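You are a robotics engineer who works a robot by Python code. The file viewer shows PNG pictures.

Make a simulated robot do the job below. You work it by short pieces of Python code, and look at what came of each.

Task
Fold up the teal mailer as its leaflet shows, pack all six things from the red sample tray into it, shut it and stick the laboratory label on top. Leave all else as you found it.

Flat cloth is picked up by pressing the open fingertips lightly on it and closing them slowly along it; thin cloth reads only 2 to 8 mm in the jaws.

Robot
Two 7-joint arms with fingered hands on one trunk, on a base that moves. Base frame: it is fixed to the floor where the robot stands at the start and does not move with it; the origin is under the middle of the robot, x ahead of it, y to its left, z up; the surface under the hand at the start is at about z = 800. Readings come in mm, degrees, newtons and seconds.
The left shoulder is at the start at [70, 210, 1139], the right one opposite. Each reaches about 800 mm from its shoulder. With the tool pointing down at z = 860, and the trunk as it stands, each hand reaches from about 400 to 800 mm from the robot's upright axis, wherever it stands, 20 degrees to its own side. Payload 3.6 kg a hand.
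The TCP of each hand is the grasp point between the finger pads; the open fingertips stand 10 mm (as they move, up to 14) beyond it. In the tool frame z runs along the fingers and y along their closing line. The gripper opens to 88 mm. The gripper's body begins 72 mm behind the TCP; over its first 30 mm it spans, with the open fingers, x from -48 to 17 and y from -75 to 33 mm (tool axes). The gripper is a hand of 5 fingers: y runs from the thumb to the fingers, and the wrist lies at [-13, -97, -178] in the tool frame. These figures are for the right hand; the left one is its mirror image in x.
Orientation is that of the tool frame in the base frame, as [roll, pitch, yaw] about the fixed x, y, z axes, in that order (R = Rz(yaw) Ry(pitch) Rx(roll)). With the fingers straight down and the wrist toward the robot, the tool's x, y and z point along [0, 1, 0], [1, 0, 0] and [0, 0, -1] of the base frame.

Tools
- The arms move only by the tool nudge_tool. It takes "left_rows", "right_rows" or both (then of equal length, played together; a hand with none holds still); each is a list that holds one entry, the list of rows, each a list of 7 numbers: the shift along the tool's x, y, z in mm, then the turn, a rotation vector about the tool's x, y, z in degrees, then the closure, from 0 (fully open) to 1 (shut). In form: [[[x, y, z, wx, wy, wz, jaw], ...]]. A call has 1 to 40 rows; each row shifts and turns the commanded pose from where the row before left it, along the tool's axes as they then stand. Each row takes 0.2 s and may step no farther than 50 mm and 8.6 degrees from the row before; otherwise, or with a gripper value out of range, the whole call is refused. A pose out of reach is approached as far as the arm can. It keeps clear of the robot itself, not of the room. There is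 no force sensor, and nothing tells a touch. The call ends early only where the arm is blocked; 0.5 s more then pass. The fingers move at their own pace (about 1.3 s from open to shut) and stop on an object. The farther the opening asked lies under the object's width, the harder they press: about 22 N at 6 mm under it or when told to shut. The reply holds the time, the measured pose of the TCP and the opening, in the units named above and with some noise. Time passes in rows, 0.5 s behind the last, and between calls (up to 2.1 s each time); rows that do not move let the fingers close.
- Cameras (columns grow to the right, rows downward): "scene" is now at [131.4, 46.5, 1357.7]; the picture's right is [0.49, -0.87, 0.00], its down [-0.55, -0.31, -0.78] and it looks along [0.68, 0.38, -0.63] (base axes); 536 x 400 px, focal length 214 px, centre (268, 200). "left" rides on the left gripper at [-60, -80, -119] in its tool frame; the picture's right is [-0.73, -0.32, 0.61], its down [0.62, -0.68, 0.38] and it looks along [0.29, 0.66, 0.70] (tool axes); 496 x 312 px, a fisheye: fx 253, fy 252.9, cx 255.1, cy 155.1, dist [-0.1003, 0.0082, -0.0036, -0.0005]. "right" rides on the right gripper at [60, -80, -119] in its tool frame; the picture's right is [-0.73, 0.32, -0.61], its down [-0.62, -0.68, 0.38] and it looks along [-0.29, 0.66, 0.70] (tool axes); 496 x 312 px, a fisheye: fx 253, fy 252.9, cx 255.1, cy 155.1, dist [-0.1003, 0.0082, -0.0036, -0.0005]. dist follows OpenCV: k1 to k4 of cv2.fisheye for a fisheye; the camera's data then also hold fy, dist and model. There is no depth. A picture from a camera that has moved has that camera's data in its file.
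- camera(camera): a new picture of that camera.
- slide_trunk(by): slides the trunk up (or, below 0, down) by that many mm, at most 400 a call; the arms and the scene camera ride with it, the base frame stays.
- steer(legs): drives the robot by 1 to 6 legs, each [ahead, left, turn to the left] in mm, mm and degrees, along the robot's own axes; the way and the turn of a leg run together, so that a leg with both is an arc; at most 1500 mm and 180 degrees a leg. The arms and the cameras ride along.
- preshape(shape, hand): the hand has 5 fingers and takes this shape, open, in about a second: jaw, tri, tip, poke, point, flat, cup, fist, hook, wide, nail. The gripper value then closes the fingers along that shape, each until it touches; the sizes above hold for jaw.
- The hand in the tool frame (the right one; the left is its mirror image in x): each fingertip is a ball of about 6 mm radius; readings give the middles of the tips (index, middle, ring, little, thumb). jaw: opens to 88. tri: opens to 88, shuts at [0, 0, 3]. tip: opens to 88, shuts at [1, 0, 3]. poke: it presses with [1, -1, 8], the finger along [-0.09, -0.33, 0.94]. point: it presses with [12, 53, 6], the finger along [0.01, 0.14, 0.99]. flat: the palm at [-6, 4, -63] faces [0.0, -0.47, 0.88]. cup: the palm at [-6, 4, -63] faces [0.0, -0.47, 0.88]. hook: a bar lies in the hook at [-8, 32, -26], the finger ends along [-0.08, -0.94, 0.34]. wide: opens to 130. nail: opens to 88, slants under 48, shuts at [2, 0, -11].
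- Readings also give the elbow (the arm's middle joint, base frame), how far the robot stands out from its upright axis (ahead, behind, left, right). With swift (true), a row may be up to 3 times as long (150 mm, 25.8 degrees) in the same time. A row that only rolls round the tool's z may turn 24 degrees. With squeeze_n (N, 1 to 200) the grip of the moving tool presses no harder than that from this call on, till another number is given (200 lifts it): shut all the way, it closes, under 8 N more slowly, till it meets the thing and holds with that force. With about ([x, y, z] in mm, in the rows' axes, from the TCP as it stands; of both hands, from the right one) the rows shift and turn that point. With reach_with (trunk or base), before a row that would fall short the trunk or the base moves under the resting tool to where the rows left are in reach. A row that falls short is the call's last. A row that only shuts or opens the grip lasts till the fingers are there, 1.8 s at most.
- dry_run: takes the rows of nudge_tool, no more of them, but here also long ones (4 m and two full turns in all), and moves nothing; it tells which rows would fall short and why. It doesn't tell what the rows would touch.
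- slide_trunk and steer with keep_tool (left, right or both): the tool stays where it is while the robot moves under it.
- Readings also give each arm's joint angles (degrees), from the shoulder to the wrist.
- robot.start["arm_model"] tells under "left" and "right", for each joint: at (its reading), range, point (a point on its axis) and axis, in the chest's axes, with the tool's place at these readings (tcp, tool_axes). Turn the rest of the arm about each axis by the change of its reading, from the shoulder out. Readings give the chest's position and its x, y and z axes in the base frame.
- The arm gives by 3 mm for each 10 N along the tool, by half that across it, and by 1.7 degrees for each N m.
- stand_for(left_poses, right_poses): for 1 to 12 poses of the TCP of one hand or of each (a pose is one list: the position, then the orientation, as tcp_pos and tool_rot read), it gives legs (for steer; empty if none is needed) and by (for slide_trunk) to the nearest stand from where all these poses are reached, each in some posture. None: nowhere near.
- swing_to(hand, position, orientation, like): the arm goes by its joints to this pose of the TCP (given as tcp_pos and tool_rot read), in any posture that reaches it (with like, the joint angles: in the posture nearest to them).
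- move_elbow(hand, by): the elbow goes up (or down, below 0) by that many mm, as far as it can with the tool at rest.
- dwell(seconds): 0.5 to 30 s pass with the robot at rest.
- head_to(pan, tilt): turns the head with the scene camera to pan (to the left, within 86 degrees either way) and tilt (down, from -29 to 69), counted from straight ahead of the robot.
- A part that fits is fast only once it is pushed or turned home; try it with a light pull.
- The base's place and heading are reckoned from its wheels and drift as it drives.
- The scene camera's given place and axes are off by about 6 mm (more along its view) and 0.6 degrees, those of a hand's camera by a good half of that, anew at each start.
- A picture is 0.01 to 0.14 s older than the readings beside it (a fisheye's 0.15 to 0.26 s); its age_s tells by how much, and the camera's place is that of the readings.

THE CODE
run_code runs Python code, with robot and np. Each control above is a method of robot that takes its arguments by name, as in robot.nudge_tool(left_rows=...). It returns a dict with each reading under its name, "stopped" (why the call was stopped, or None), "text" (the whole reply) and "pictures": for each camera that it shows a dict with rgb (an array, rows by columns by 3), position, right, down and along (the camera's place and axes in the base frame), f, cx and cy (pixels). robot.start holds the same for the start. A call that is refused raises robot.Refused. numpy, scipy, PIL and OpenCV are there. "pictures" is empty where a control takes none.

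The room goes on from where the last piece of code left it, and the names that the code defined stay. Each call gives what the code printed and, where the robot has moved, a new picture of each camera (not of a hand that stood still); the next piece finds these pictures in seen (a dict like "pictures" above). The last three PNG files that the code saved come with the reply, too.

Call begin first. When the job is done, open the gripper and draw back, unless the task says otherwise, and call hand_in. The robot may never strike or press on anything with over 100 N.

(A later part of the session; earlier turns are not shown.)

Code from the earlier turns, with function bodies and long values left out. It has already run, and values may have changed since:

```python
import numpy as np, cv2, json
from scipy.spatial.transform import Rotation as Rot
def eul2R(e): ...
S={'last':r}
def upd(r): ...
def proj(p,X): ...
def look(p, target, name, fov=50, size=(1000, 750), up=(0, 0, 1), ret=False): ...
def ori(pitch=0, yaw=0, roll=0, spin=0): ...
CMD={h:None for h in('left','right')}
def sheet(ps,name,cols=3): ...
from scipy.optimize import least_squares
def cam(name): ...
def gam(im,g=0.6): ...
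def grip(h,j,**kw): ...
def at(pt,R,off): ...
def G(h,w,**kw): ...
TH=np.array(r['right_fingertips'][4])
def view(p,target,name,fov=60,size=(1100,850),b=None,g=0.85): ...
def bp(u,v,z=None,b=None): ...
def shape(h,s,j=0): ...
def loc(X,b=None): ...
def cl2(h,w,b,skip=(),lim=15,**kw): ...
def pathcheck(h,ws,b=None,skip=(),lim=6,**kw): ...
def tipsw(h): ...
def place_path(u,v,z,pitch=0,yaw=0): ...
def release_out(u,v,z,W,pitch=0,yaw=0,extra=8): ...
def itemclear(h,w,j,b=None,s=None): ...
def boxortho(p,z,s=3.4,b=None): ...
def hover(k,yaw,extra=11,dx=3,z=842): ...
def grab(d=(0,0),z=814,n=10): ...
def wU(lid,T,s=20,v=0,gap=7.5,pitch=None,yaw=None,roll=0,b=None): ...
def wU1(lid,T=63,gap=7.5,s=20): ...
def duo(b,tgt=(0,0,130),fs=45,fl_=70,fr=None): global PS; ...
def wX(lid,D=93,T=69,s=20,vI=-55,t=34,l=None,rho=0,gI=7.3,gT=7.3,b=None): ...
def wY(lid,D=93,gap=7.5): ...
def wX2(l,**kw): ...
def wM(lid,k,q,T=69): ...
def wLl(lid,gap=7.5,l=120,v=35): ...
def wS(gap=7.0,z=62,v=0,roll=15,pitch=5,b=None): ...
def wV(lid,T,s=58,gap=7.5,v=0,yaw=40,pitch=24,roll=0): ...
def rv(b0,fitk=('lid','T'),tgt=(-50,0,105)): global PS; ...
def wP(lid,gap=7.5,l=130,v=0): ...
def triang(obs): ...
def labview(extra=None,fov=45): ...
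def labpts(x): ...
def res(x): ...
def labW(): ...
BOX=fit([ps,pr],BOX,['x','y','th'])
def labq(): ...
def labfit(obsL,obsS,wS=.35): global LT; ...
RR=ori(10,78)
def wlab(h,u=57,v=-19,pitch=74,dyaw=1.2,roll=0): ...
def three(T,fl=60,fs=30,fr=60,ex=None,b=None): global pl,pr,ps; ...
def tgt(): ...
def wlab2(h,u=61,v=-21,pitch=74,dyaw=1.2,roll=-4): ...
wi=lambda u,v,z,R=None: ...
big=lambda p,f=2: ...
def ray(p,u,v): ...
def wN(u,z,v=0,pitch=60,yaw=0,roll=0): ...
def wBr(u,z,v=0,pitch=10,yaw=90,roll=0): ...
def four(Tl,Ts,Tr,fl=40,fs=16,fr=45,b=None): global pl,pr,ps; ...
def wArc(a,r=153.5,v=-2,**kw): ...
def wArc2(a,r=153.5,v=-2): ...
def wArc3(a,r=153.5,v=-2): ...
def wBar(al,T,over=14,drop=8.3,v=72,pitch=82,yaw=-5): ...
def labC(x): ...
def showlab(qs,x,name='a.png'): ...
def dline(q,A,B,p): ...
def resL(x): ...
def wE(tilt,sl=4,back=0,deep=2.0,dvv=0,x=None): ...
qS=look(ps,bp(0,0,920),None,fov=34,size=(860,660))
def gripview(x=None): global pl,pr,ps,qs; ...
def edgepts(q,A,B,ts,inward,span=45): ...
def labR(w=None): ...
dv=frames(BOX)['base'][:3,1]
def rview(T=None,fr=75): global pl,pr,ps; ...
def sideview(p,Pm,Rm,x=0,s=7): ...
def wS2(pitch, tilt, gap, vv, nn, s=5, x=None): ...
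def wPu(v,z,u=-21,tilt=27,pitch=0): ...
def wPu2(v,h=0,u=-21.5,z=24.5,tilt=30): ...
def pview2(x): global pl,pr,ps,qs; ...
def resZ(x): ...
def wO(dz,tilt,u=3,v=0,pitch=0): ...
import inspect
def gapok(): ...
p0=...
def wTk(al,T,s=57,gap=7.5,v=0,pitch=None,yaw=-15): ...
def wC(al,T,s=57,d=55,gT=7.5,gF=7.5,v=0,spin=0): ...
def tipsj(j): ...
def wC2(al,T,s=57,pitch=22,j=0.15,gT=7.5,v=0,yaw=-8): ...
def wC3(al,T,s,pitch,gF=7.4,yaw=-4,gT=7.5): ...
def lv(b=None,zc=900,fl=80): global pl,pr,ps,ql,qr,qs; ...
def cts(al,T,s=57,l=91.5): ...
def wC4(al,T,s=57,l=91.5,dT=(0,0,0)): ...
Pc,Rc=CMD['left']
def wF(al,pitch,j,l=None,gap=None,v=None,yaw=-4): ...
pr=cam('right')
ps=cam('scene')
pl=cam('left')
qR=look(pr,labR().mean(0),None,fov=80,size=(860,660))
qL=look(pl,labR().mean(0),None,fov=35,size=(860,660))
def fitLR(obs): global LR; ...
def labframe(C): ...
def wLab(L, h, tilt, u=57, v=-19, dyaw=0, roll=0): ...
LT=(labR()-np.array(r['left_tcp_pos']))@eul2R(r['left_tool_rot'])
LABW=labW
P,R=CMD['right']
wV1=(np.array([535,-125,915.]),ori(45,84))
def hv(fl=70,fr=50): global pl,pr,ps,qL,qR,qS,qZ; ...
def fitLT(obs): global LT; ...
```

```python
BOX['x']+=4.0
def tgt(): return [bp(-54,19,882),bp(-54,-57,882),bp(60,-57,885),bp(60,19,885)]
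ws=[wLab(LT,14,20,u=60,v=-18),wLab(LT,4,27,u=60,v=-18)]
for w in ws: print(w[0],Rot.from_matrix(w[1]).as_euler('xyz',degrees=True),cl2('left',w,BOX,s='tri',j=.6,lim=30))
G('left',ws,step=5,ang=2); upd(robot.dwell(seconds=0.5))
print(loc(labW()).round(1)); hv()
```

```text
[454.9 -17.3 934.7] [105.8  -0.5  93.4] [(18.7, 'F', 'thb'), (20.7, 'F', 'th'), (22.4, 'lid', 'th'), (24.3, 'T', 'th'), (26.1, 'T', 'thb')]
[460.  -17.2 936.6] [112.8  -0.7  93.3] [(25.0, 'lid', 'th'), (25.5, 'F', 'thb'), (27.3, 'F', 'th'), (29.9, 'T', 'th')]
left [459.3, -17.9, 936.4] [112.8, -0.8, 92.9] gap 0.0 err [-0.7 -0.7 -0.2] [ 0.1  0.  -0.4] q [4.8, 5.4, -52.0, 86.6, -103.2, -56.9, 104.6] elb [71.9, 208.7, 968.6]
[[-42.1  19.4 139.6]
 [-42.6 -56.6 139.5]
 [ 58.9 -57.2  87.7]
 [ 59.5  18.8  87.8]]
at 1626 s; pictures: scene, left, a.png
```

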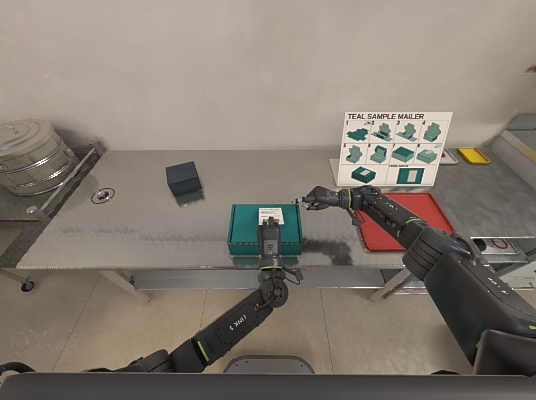

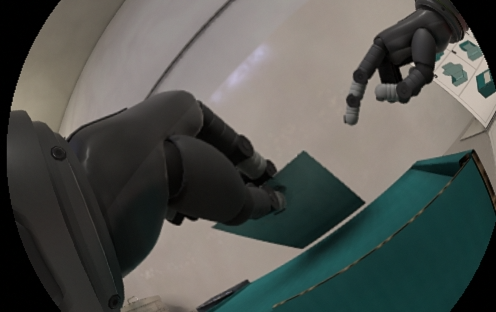

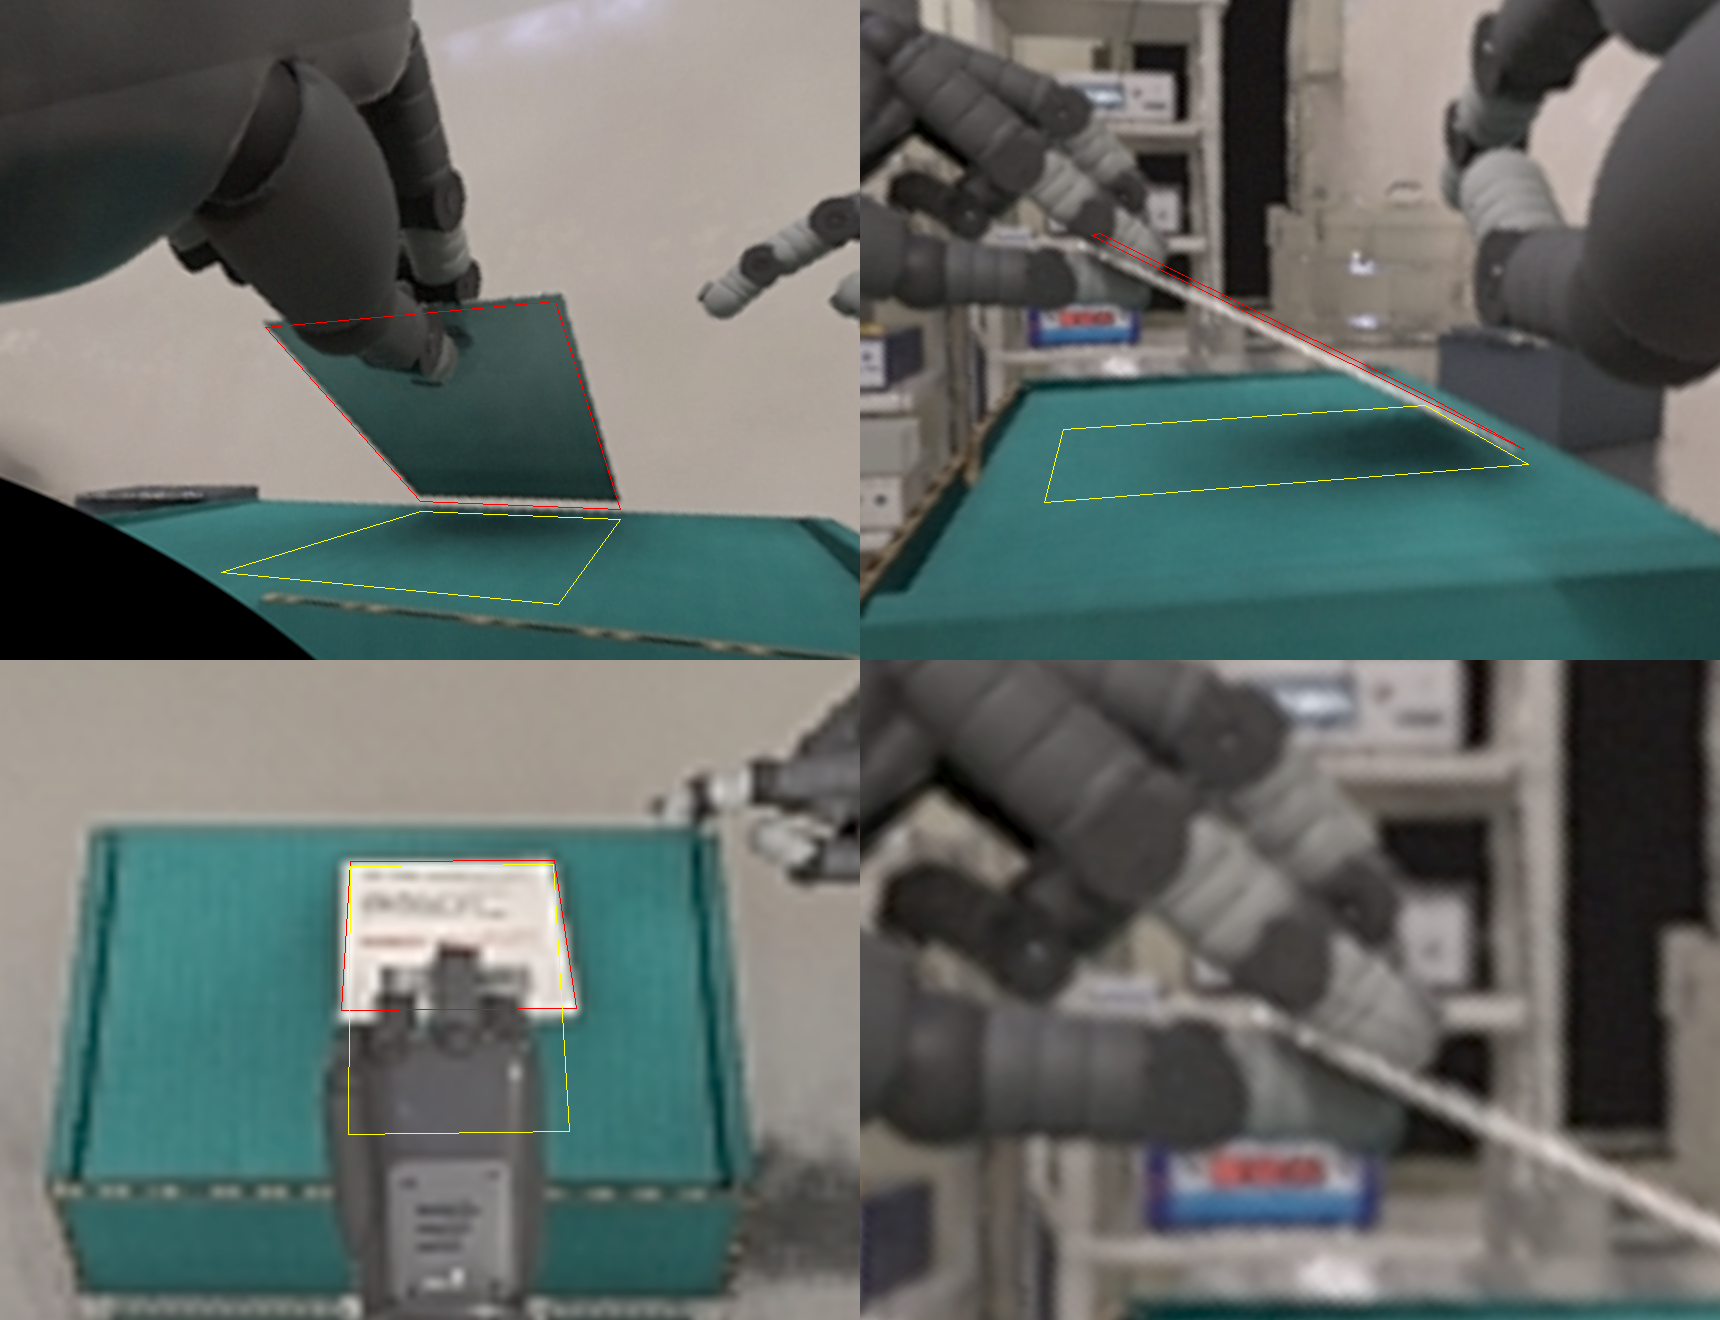

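```python
G('left',[wLab(LT,-0.3,27,u=60.5,v=-18,dyaw=.3)],step=1.2,ang=2); upd(robot.dwell(seconds=0.5))
print(loc(labW()).round(1),loc(tipsw('left')[4])); hv()
q=look(pl,labW()[2:].mean(0),None,fov=30,size=(1000,500)); q2=look(pr,labW()[2:].mean(0),None,fov=20,size=(1000,500)); sheet([gam(q['rgb'],.6),gam(q2['rgb'],.7)],'b.png',1)
```

```text
left [461.2, -18.1, 933.9] [112.9, -0.8, 93.5] gap 0.0 err [ 0.7 -0.4  1.6] [ 0.1  0.1 -0.1] q [5.0, 4.9, -52.1, 85.3, -103.6, -57.7, 105.3] elb [73.0, 204.2, 968.6]
[[-40.6  19.1 137. ]
 [-40.3 -56.9 136.9]
 [ 61.1 -56.4  85. ]
 [ 60.8  19.6  85. ]] [-33.3 -21.7 126.1]
at 1627 s; pictures: scene, left, a.png, b.png
```

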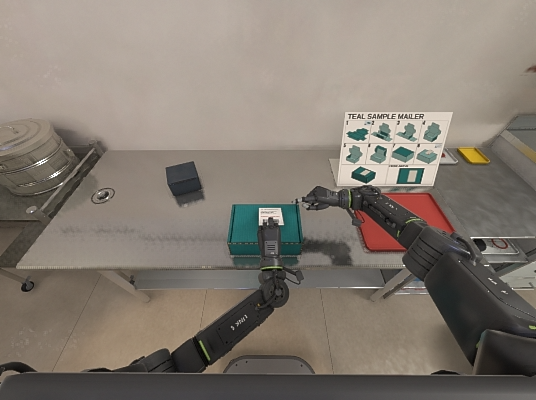

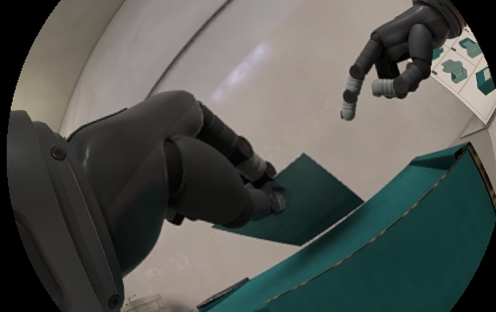

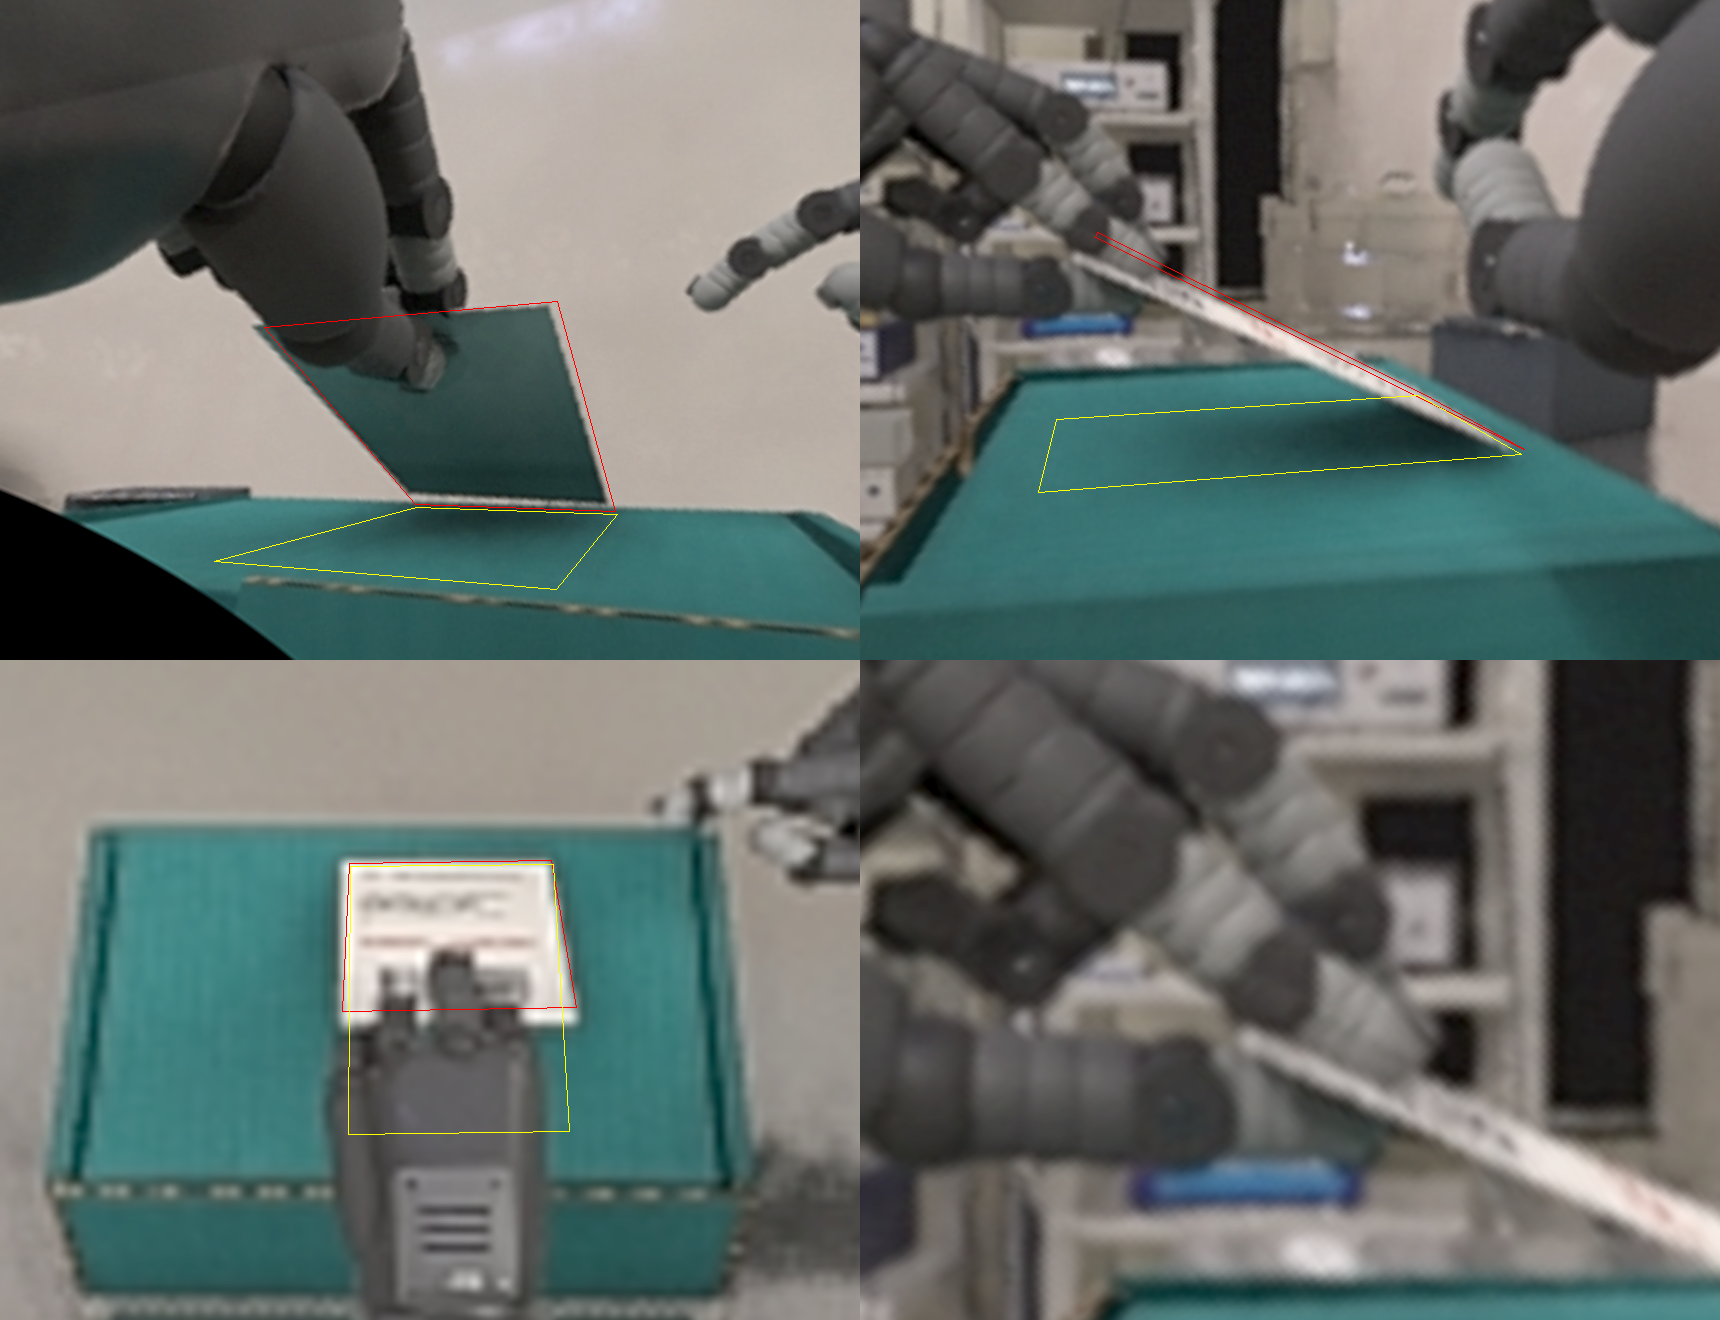

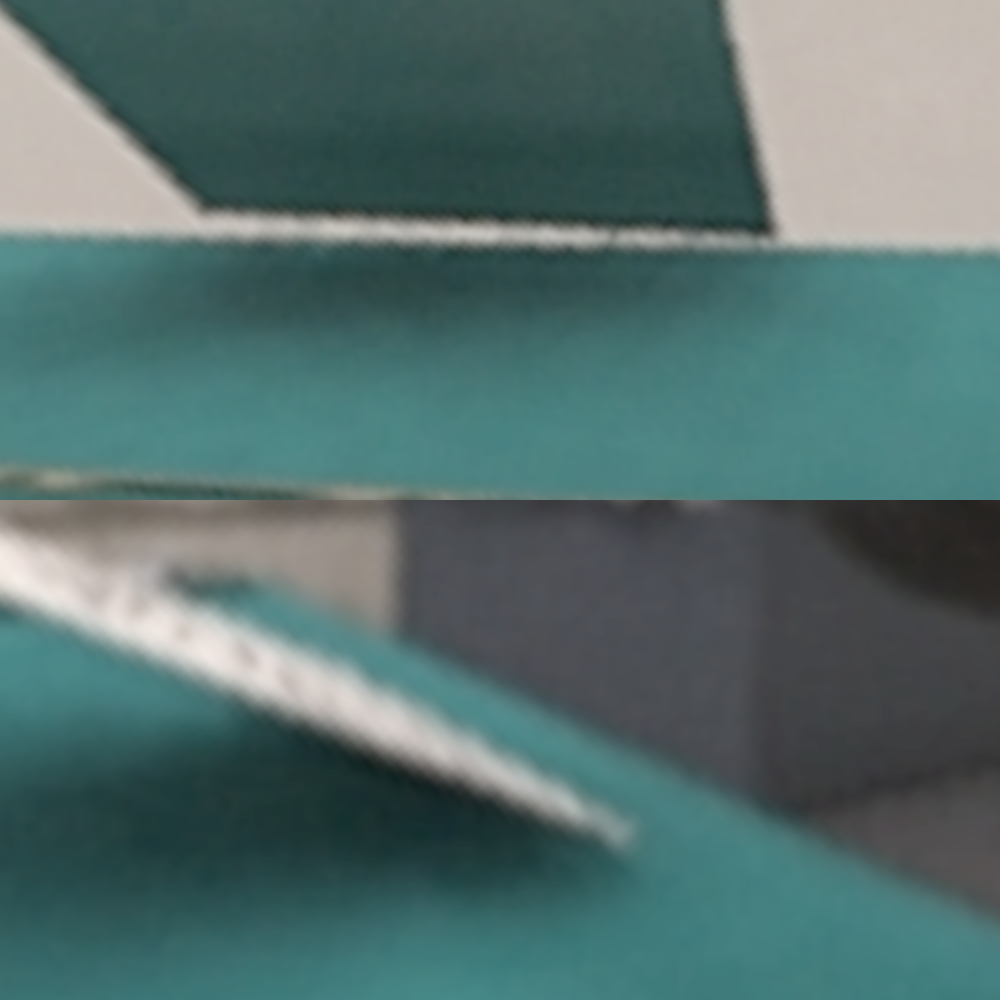

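```python
G('left',[wLab(LT,-2.6,27,u=60.5,v=-18,dyaw=.3)],step=1.2,ang=2); upd(robot.dwell(seconds=0.8))
def edgev():
    ims=[]
    for i in range(2):
        pl=cam('left'); ims.append(gam(look(pl,bp(60,-19,887),None,fov=30,size=(1000,330))['rgb'],.6))
        if i==0: upd(robot.dwell(seconds=0.5))
    pr=cam('right'); ims.append(gam(look(pr,bp(10,-19,900),None,fov=40,size=(1000,500))['rgb'],.7)); sheet(ims,'b.png',1)
print(loc(labW()).round(1),loc(tipsw('left')[4]),S['last']['left_fingertips']); edgev()
```

```text
left [459.9, -18.1, 930.9] [112.9, -0.8, 93.5] gap 0.0 err [-0.6 -0.4  0.9] [ 0.1  0.1 -0.1] q [5.2, 4.9, -52.3, 84.6, -103.9, -58.0, 105.9] elb [73.0, 204.2, 968.6]
[[-41.8  19.4 133.6]
 [-41.5 -56.6 133.5]
 [ 59.9 -56.2  81.6]
 [ 59.6  19.8  81.6]] [-34.5 -21.4 122.7] [[-6.8, 3.2, 4.8], [6.7, 2.4, 3.6], [20.8, -3.5, -53.5], [31.4, -5.8, -58.8], [-0.2, -5.9, 3.3]]
at 1629 s; pictures: scene, left, b.png
```

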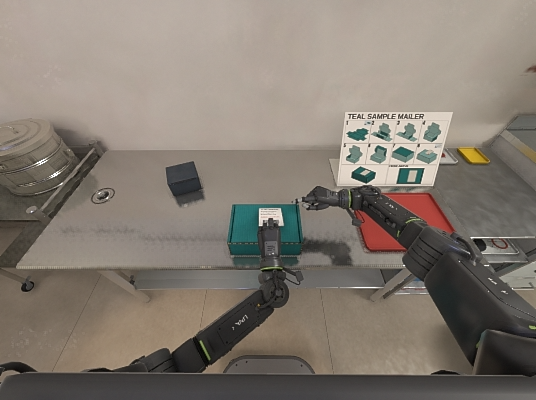

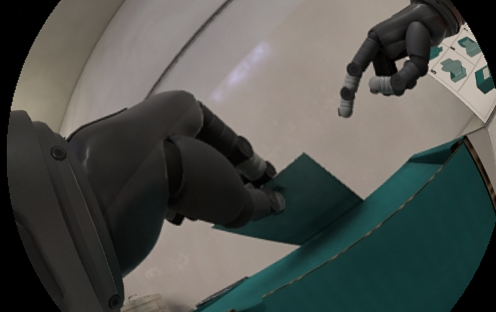

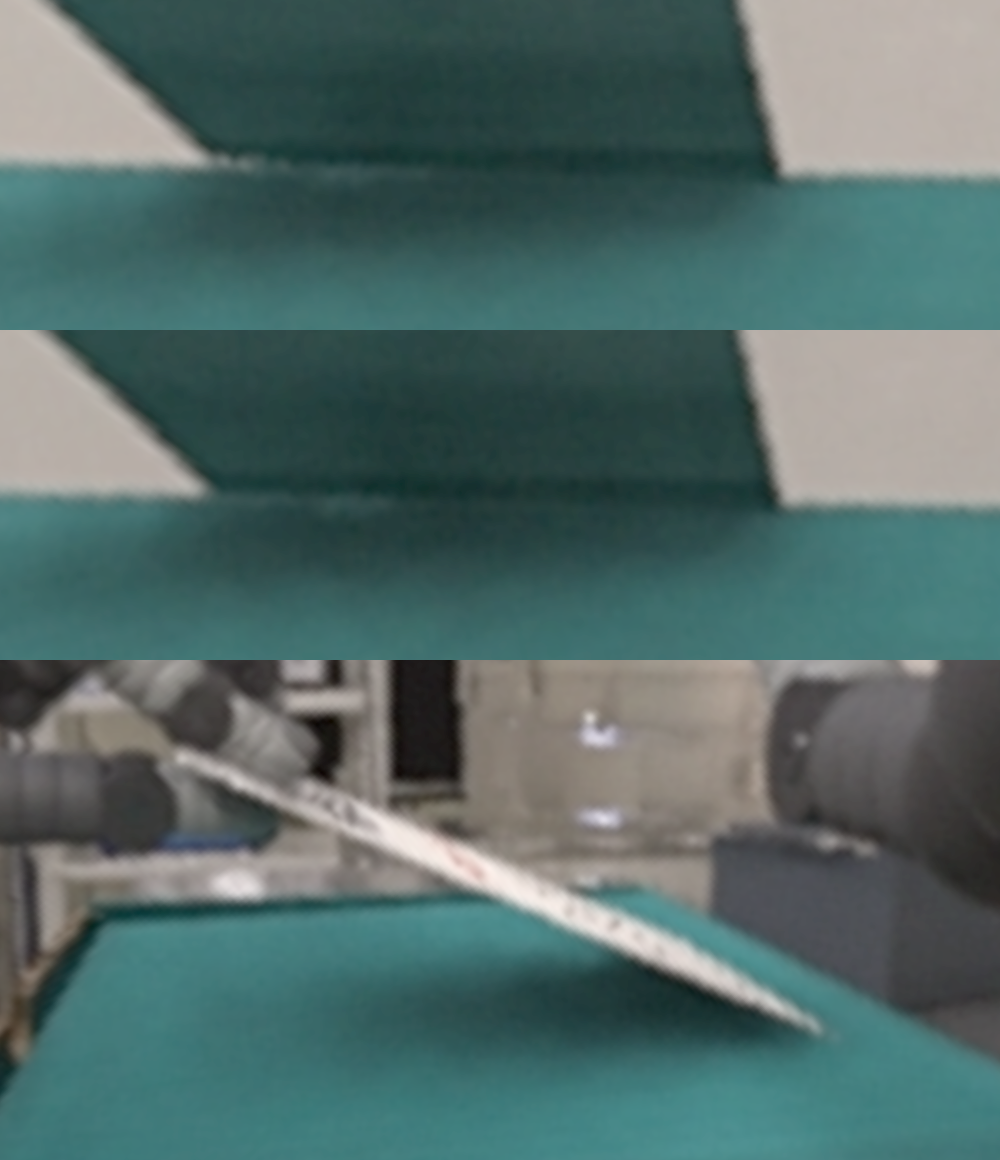

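```python
grip('left',0.9); upd(robot.dwell(seconds=0.5)); r=grip('left',0.8); r=upd(robot.dwell(seconds=0.6)); print(r['left_finger_gap'],r['left_fingertips'],loc(tipsw('left')[4]))
def sv(name='a.png'):
    global pl,ps,pr,qR,qL,qS,qZ
    pl=cam('left'); ps=cam('scene'); pr=cam('right'); th=tipsw('left')[4]
    qL=look(pl,bp(-10,-19,895),None,fov=70,size=(860,600)); qR=look(pr,bp(0,-19,895),None,fov=48,size=(860,600)); qS=look(ps,bp(0,-10,890),None,fov=24,size=(860,600)); qZ=look(pr,th,None,fov=20,size=(860,600)); ims=[]
    for q in (qL,qR,qS):
        im=gam(q['rgb'],.75).copy(); cv2.polylines(im,[np.round(proj(q,np.array(tgt()))).astype(np.int32)],True,(255,255,0),1); ims.append(im)
    im=gam(qZ['rgb'],.7).copy(); cv2.circle(im,tuple(int(a) for a in proj(qZ,th)),3,(255,0,0),1); ims.append(im); sheet(ims,name,2); print('thumb',loc(th).round(1))
sv()
```

```text
17.4 [[-7.9, 15.2, 2.9], [7.2, 13.7, 3.9], [20.7, -5.8, -46.3], [29.9, -7.4, -51.8], [0.0, -15.3, 2.1]] [-39.3 -21.4 114.5]
thumb [-39.3 -21.4 114.5]
at 1633 s; pictures: scene, left, a.png
```

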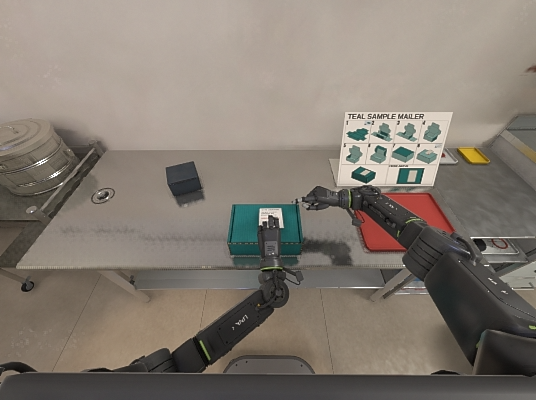

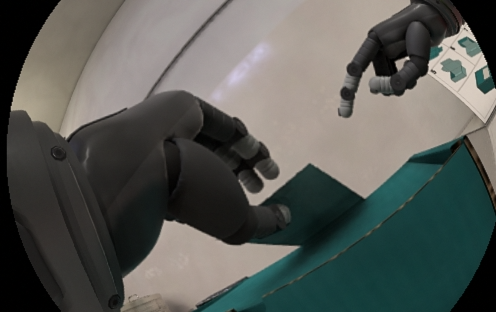

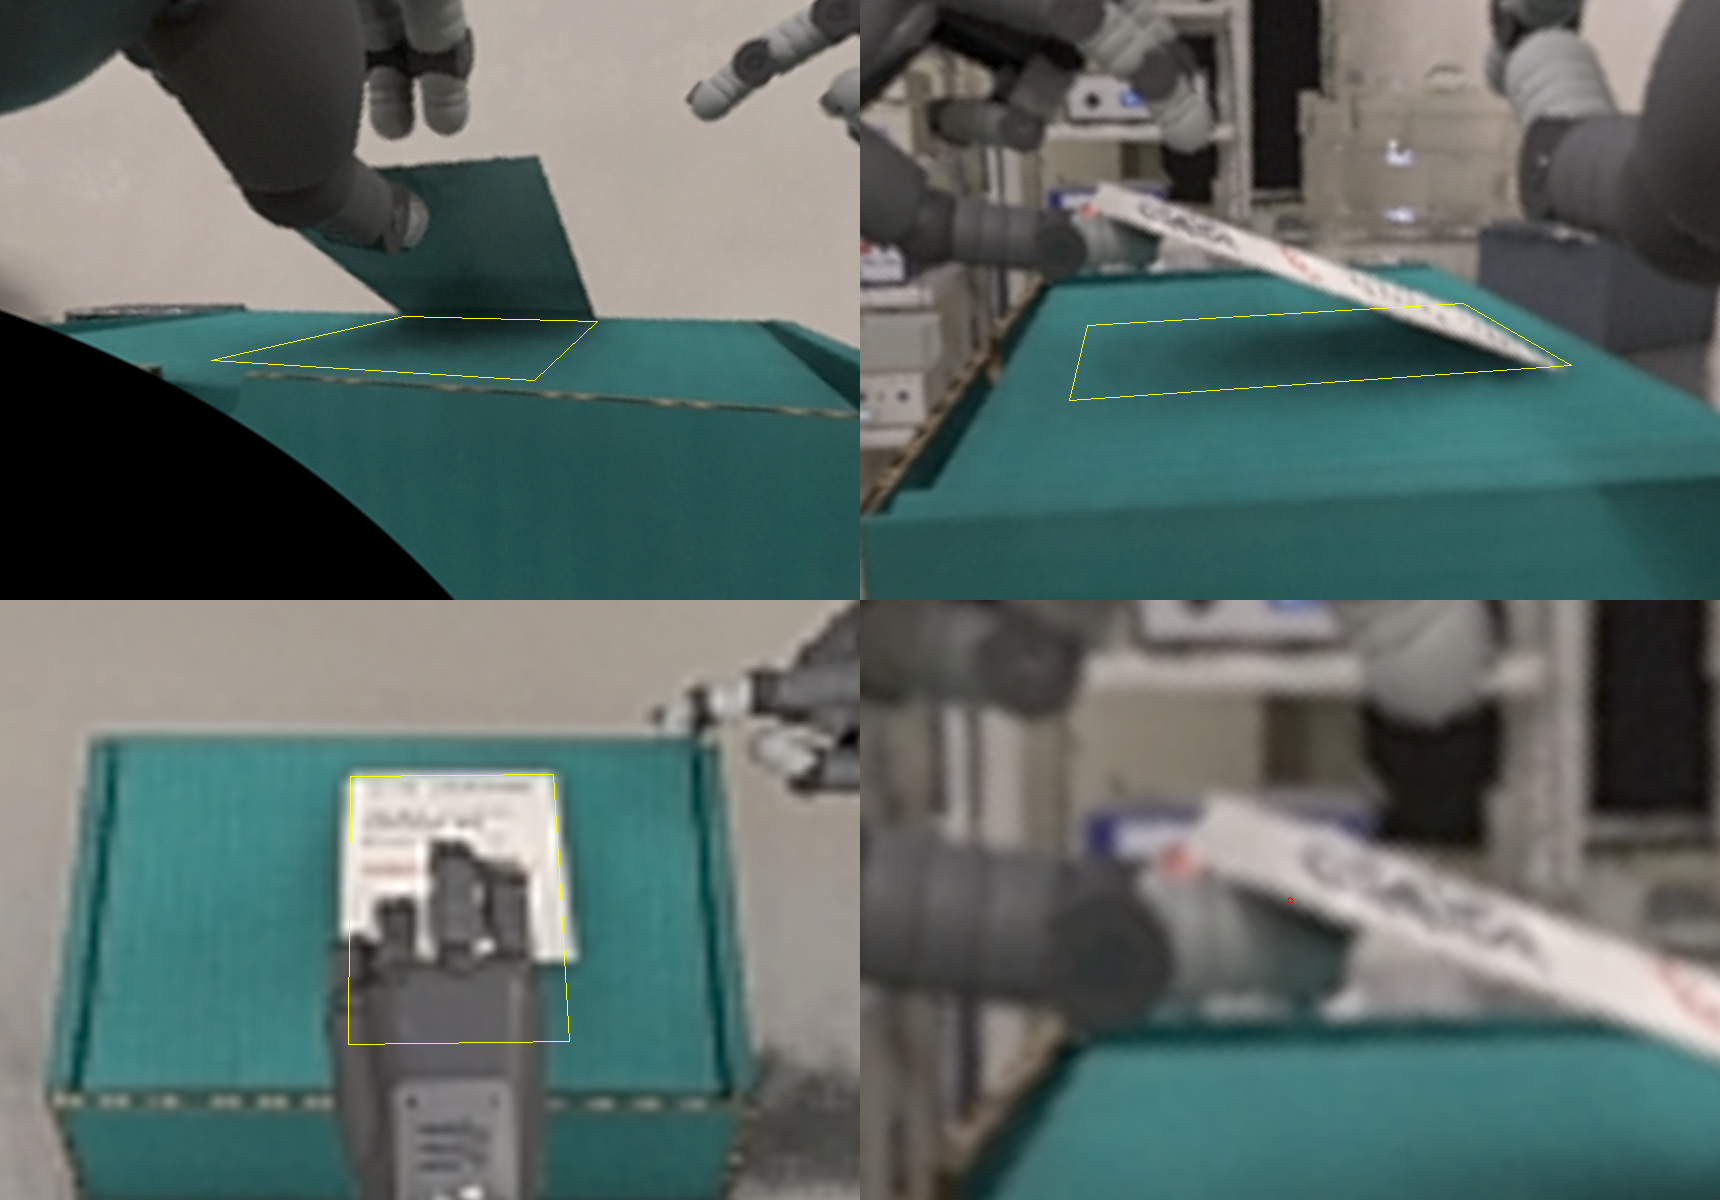

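```python
grip('left',0.7); upd(robot.dwell(seconds=0.4)); r=grip('left',0.6); r=upd(robot.dwell(seconds=0.6)); print(r['left_fingertips'],loc(tipsw('left')[4]))
TH=np.array(r['left_fingertips'][4]); Pc,Rc=CMD['left']; th0=loc(Pc+Rc@TH); p0=np.degrees(np.arcsin(Rc[2,1])); print(th0,p0)
def wTh(u,z,p,v=None):
    R=Rot.from_rotvec(dv*(p0-p),degrees=True).as_matrix()@Rc
    return at(bp(u,th0[1] if v is None else v,801+z),R,TH)
def offs(p,s=10.5): a=np.radians(p); return s*np.array([np.sin(a),-np.cos(a)])-6*np.array([np.cos(a),np.sin(a)])
E0=th0[[0,2]]-offs(p0); h0=E0[1]-84.3; FAR=E0[0]+np.sqrt(114**2-h0**2); print(E0,h0,FAR)
def wEd(h,p,s=10.5):
    E=np.array([FAR-np.sqrt(114**2-h**2),84.3+h])+offs(p,s); return wTh(E[0],E[1],p)
ws=[wEd(h0-1,60),wEd(h0-3,53),wEd(h0-6,47)]
for w in ws: print(loc(w[0]+w[1]@TH).round(1),np.degrees(np.arcsin(w[1][2,1])).round(1),cl2('left',w,BOX,s='tri',j=.6,lim=20))
G('left',ws,step=1.5,ang=1.0); upd(robot.dwell(seconds=0.6)); sv()
```

```text
Traceback (most recent call last):
  File "code398", line 1, in <module>
    grip('left',0.7); upd(robot.dwell(seconds=0.4)); r=grip('left',0.6); r=upd(robot.dwell(seconds=0.6)); print(r['left_fingertips'],loc(tipsw('left')[4]))
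                          ~~~~~~~~~~~^^^^^^^^^^^^^
Refused: 0.4 is not a number from 0.5 to 30
at 1634 s; pictures: scene, left
```

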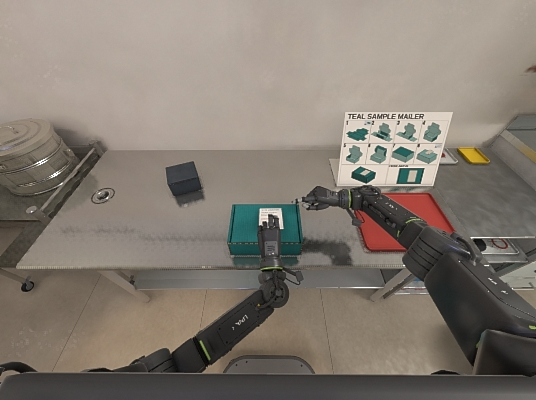

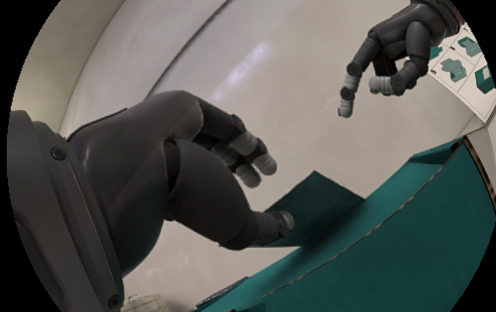

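```python
r=grip('left',0.6); r=upd(robot.dwell(seconds=0.6)); print(r['left_fingertips'],loc(tipsw('left')[4]))
TH=np.array(r['left_fingertips'][4]); Pc,Rc=CMD['left']; th0=loc(Pc+Rc@TH); p0=np.degrees(np.arcsin(Rc[2,1])); print(th0,p0)
def wTh(u,z,p,v=None):
    R=Rot.from_rotvec(dv*(p0-p),degrees=True).as_matrix()@Rc
    return at(bp(u,th0[1] if v is None else v,801+z),R,TH)
def offs(p,s=10.5): a=np.radians(p); return s*np.array([np.sin(a),-np.cos(a)])-6*np.array([np.cos(a),np.sin(a)])
E0=th0[[0,2]]-offs(p0); h0=E0[1]-84.3; FAR=E0[0]+np.sqrt(114**2-h0**2); print(E0,h0,FAR)
def wEd(h,p,s=10.5):
    E=np.array([FAR-np.sqrt(114**2-h**2),84.3+h])+offs(p,s); return wTh(E[0],E[1],p)
ws=[wEd(h0-1,60),wEd(h0-3,53),wEd(h0-6,47)]
for w in ws: print(loc(w[0]+w[1]@TH).round(1),np.degrees(np.arcsin(w[1][2,1])).round(1),cl2('left',w,BOX,s='tri',j=.6,lim=20))
sv()
```

```text
[[-6.2, 24.1, 2.7], [7.6, 22.8, 4.1], [20.7, -5.8, -46.3], [29.9, -7.4, -51.8], [-0.6, -24.4, 1.9]] [-43.  -21.9 106.2]
[-42.4 -21.8 105.8] 67.20034998464897
[-49.7 115.4] 31.073184426360015 59.97572257166467
[-43.9 -21.8 103.9] 60.0 [(16.5, 'lid', 'th')]
[-45.7 -21.8 101.3] 53.0 [(13.9, 'lid', 'th')]
[-47.6 -21.8  97.8] 47.0 [(10.4, 'lid', 'th'), (19.6, 'T', 'th')]
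thumb [-43.  -21.9 106.2]
at 1635 s; pictures: scene, left, a.png
```

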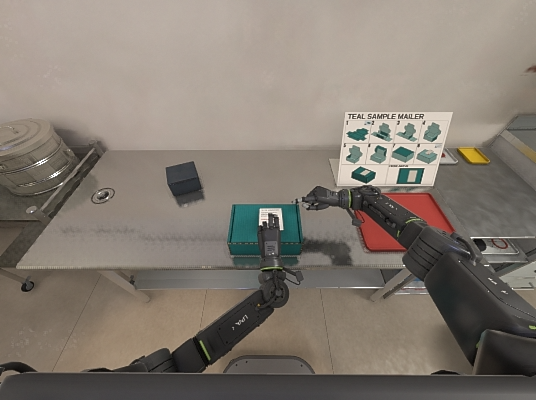

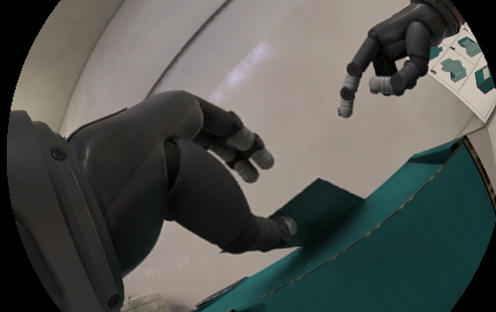

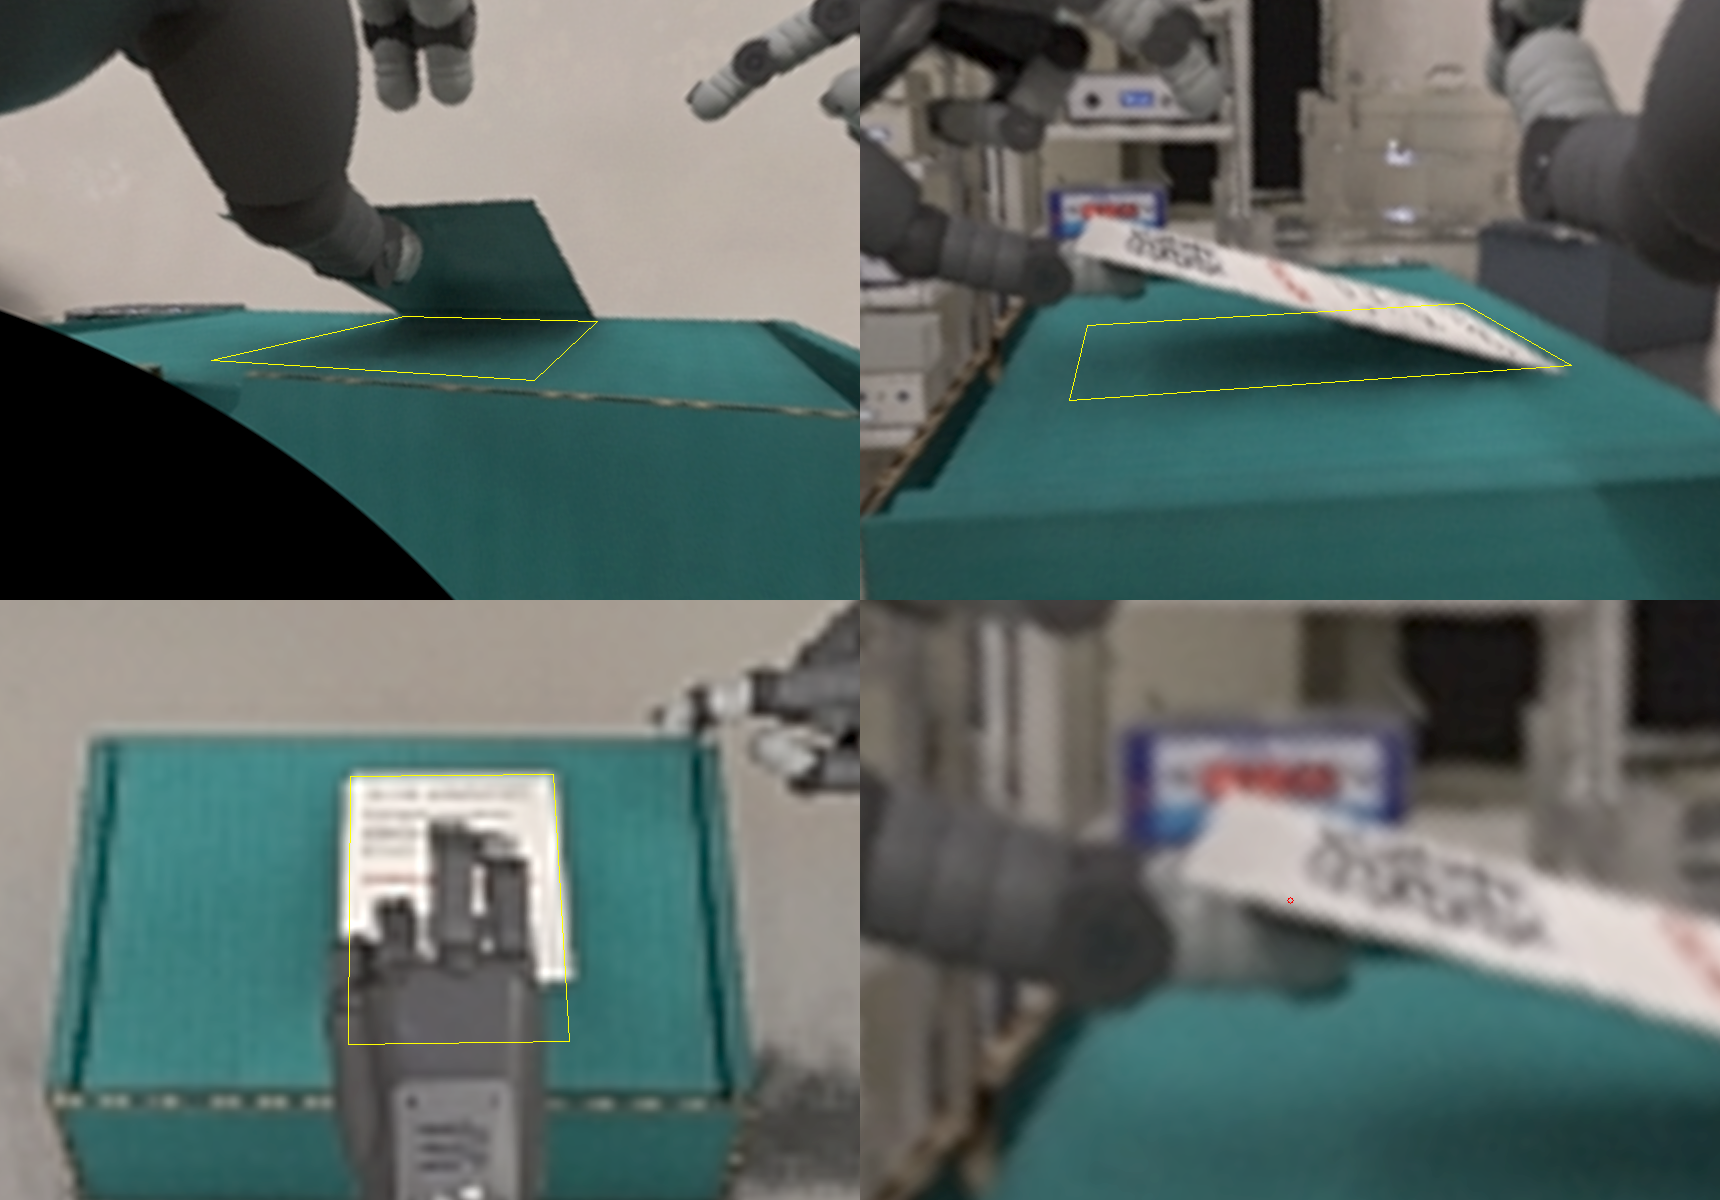

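```python
G('left',ws,step=1.5,ang=1.0); upd(robot.dwell(seconds=0.6)); sv()
```

```text
left [462.4, -18.3, 917.6] [133.1, -1.9, 93.0] gap 34.3 err [-0.4 -0.6 -0.4] [ 0.3  0.1 -0.2] q [1.7, 2.1, -45.5, 96.4, -74.4, -50.3, 75.2] elb [58.8, 191.1, 968.3]
thumb [-48.3 -22.5  97.5]
at 1640 s; pictures: scene, left, a.png
```

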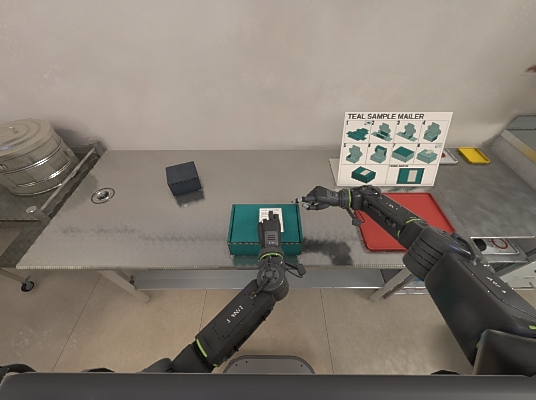

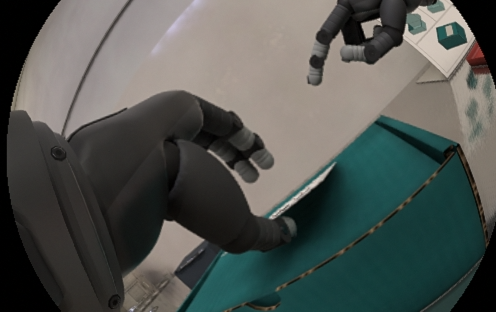

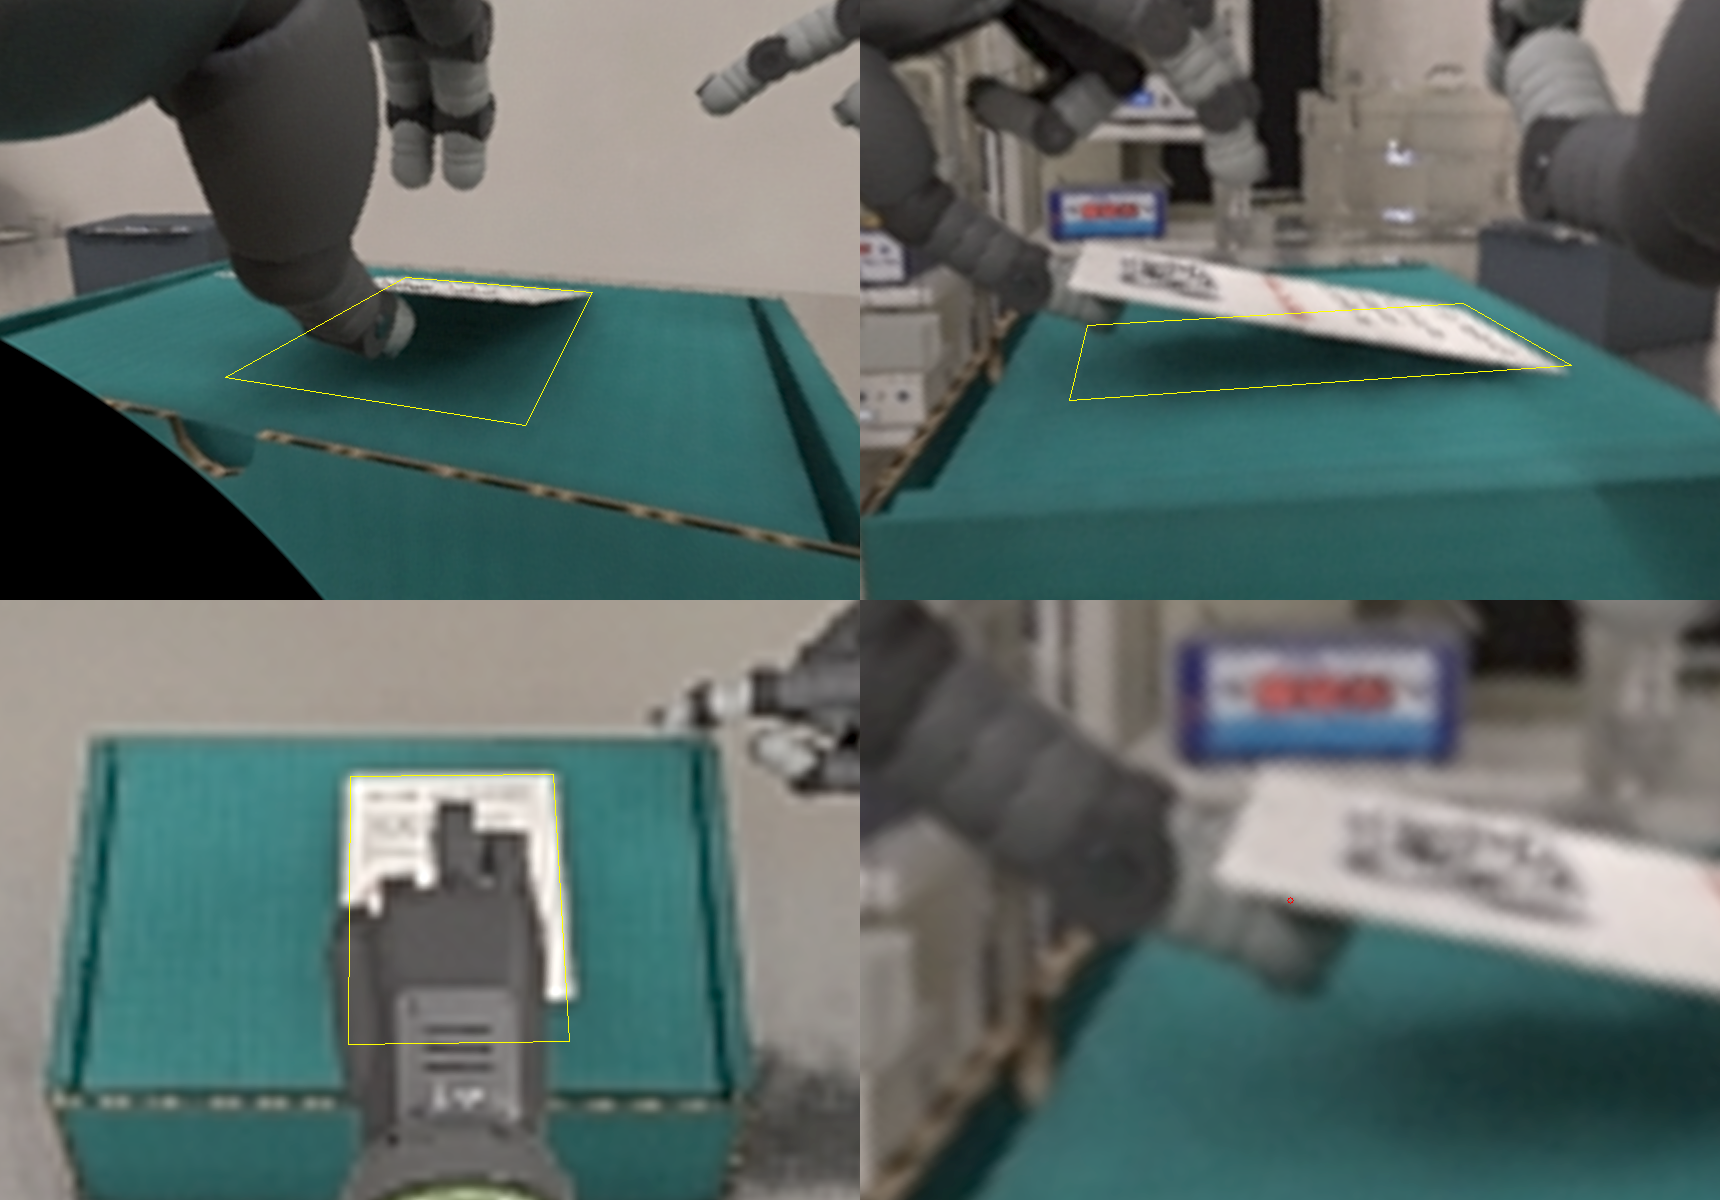

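```python
w1=wEd(21,45); w2=wEd(17.3,44); t2=loc(w2[0]+w2[1]@TH); print(t2)
G('left',[w1,w2],step=1.0,ang=1.0); upd(robot.dwell(seconds=0.5)); print(loc(tipsw('left')[4]))
G('left',[wTh(t2[0]-3,t2[2],44)],step=0.6,ang=1.0); upd(robot.dwell(seconds=0.6)); sv()
```

```text
[-49.7 -21.8  89.9]
left [462.4, -17.8, 910.6] [136.1, -1.8, 92.9] gap 34.3 err [ 0.7 -0.1  1.4] [ 0.1  0.1 -0.2] q [1.4, 1.6, -44.6, 96.6, -70.6, -50.3, 72.0] elb [57.6, 187.7, 964.9]
[-49.1 -21.7  91. ]
left [459.0, -17.4, 909.3] [136.0, -1.9, 92.9] gap 34.3 err [0.3 0.4 0.1] [ 0.2  0.  -0.2] q [1.2, 1.7, -44.7, 96.6, -71.0, -50.3, 72.4] elb [54.4, 190.0, 966.9]
thumb [-52.4 -21.1  90.2]
at 1645 s; pictures: scene, left, a.png
```

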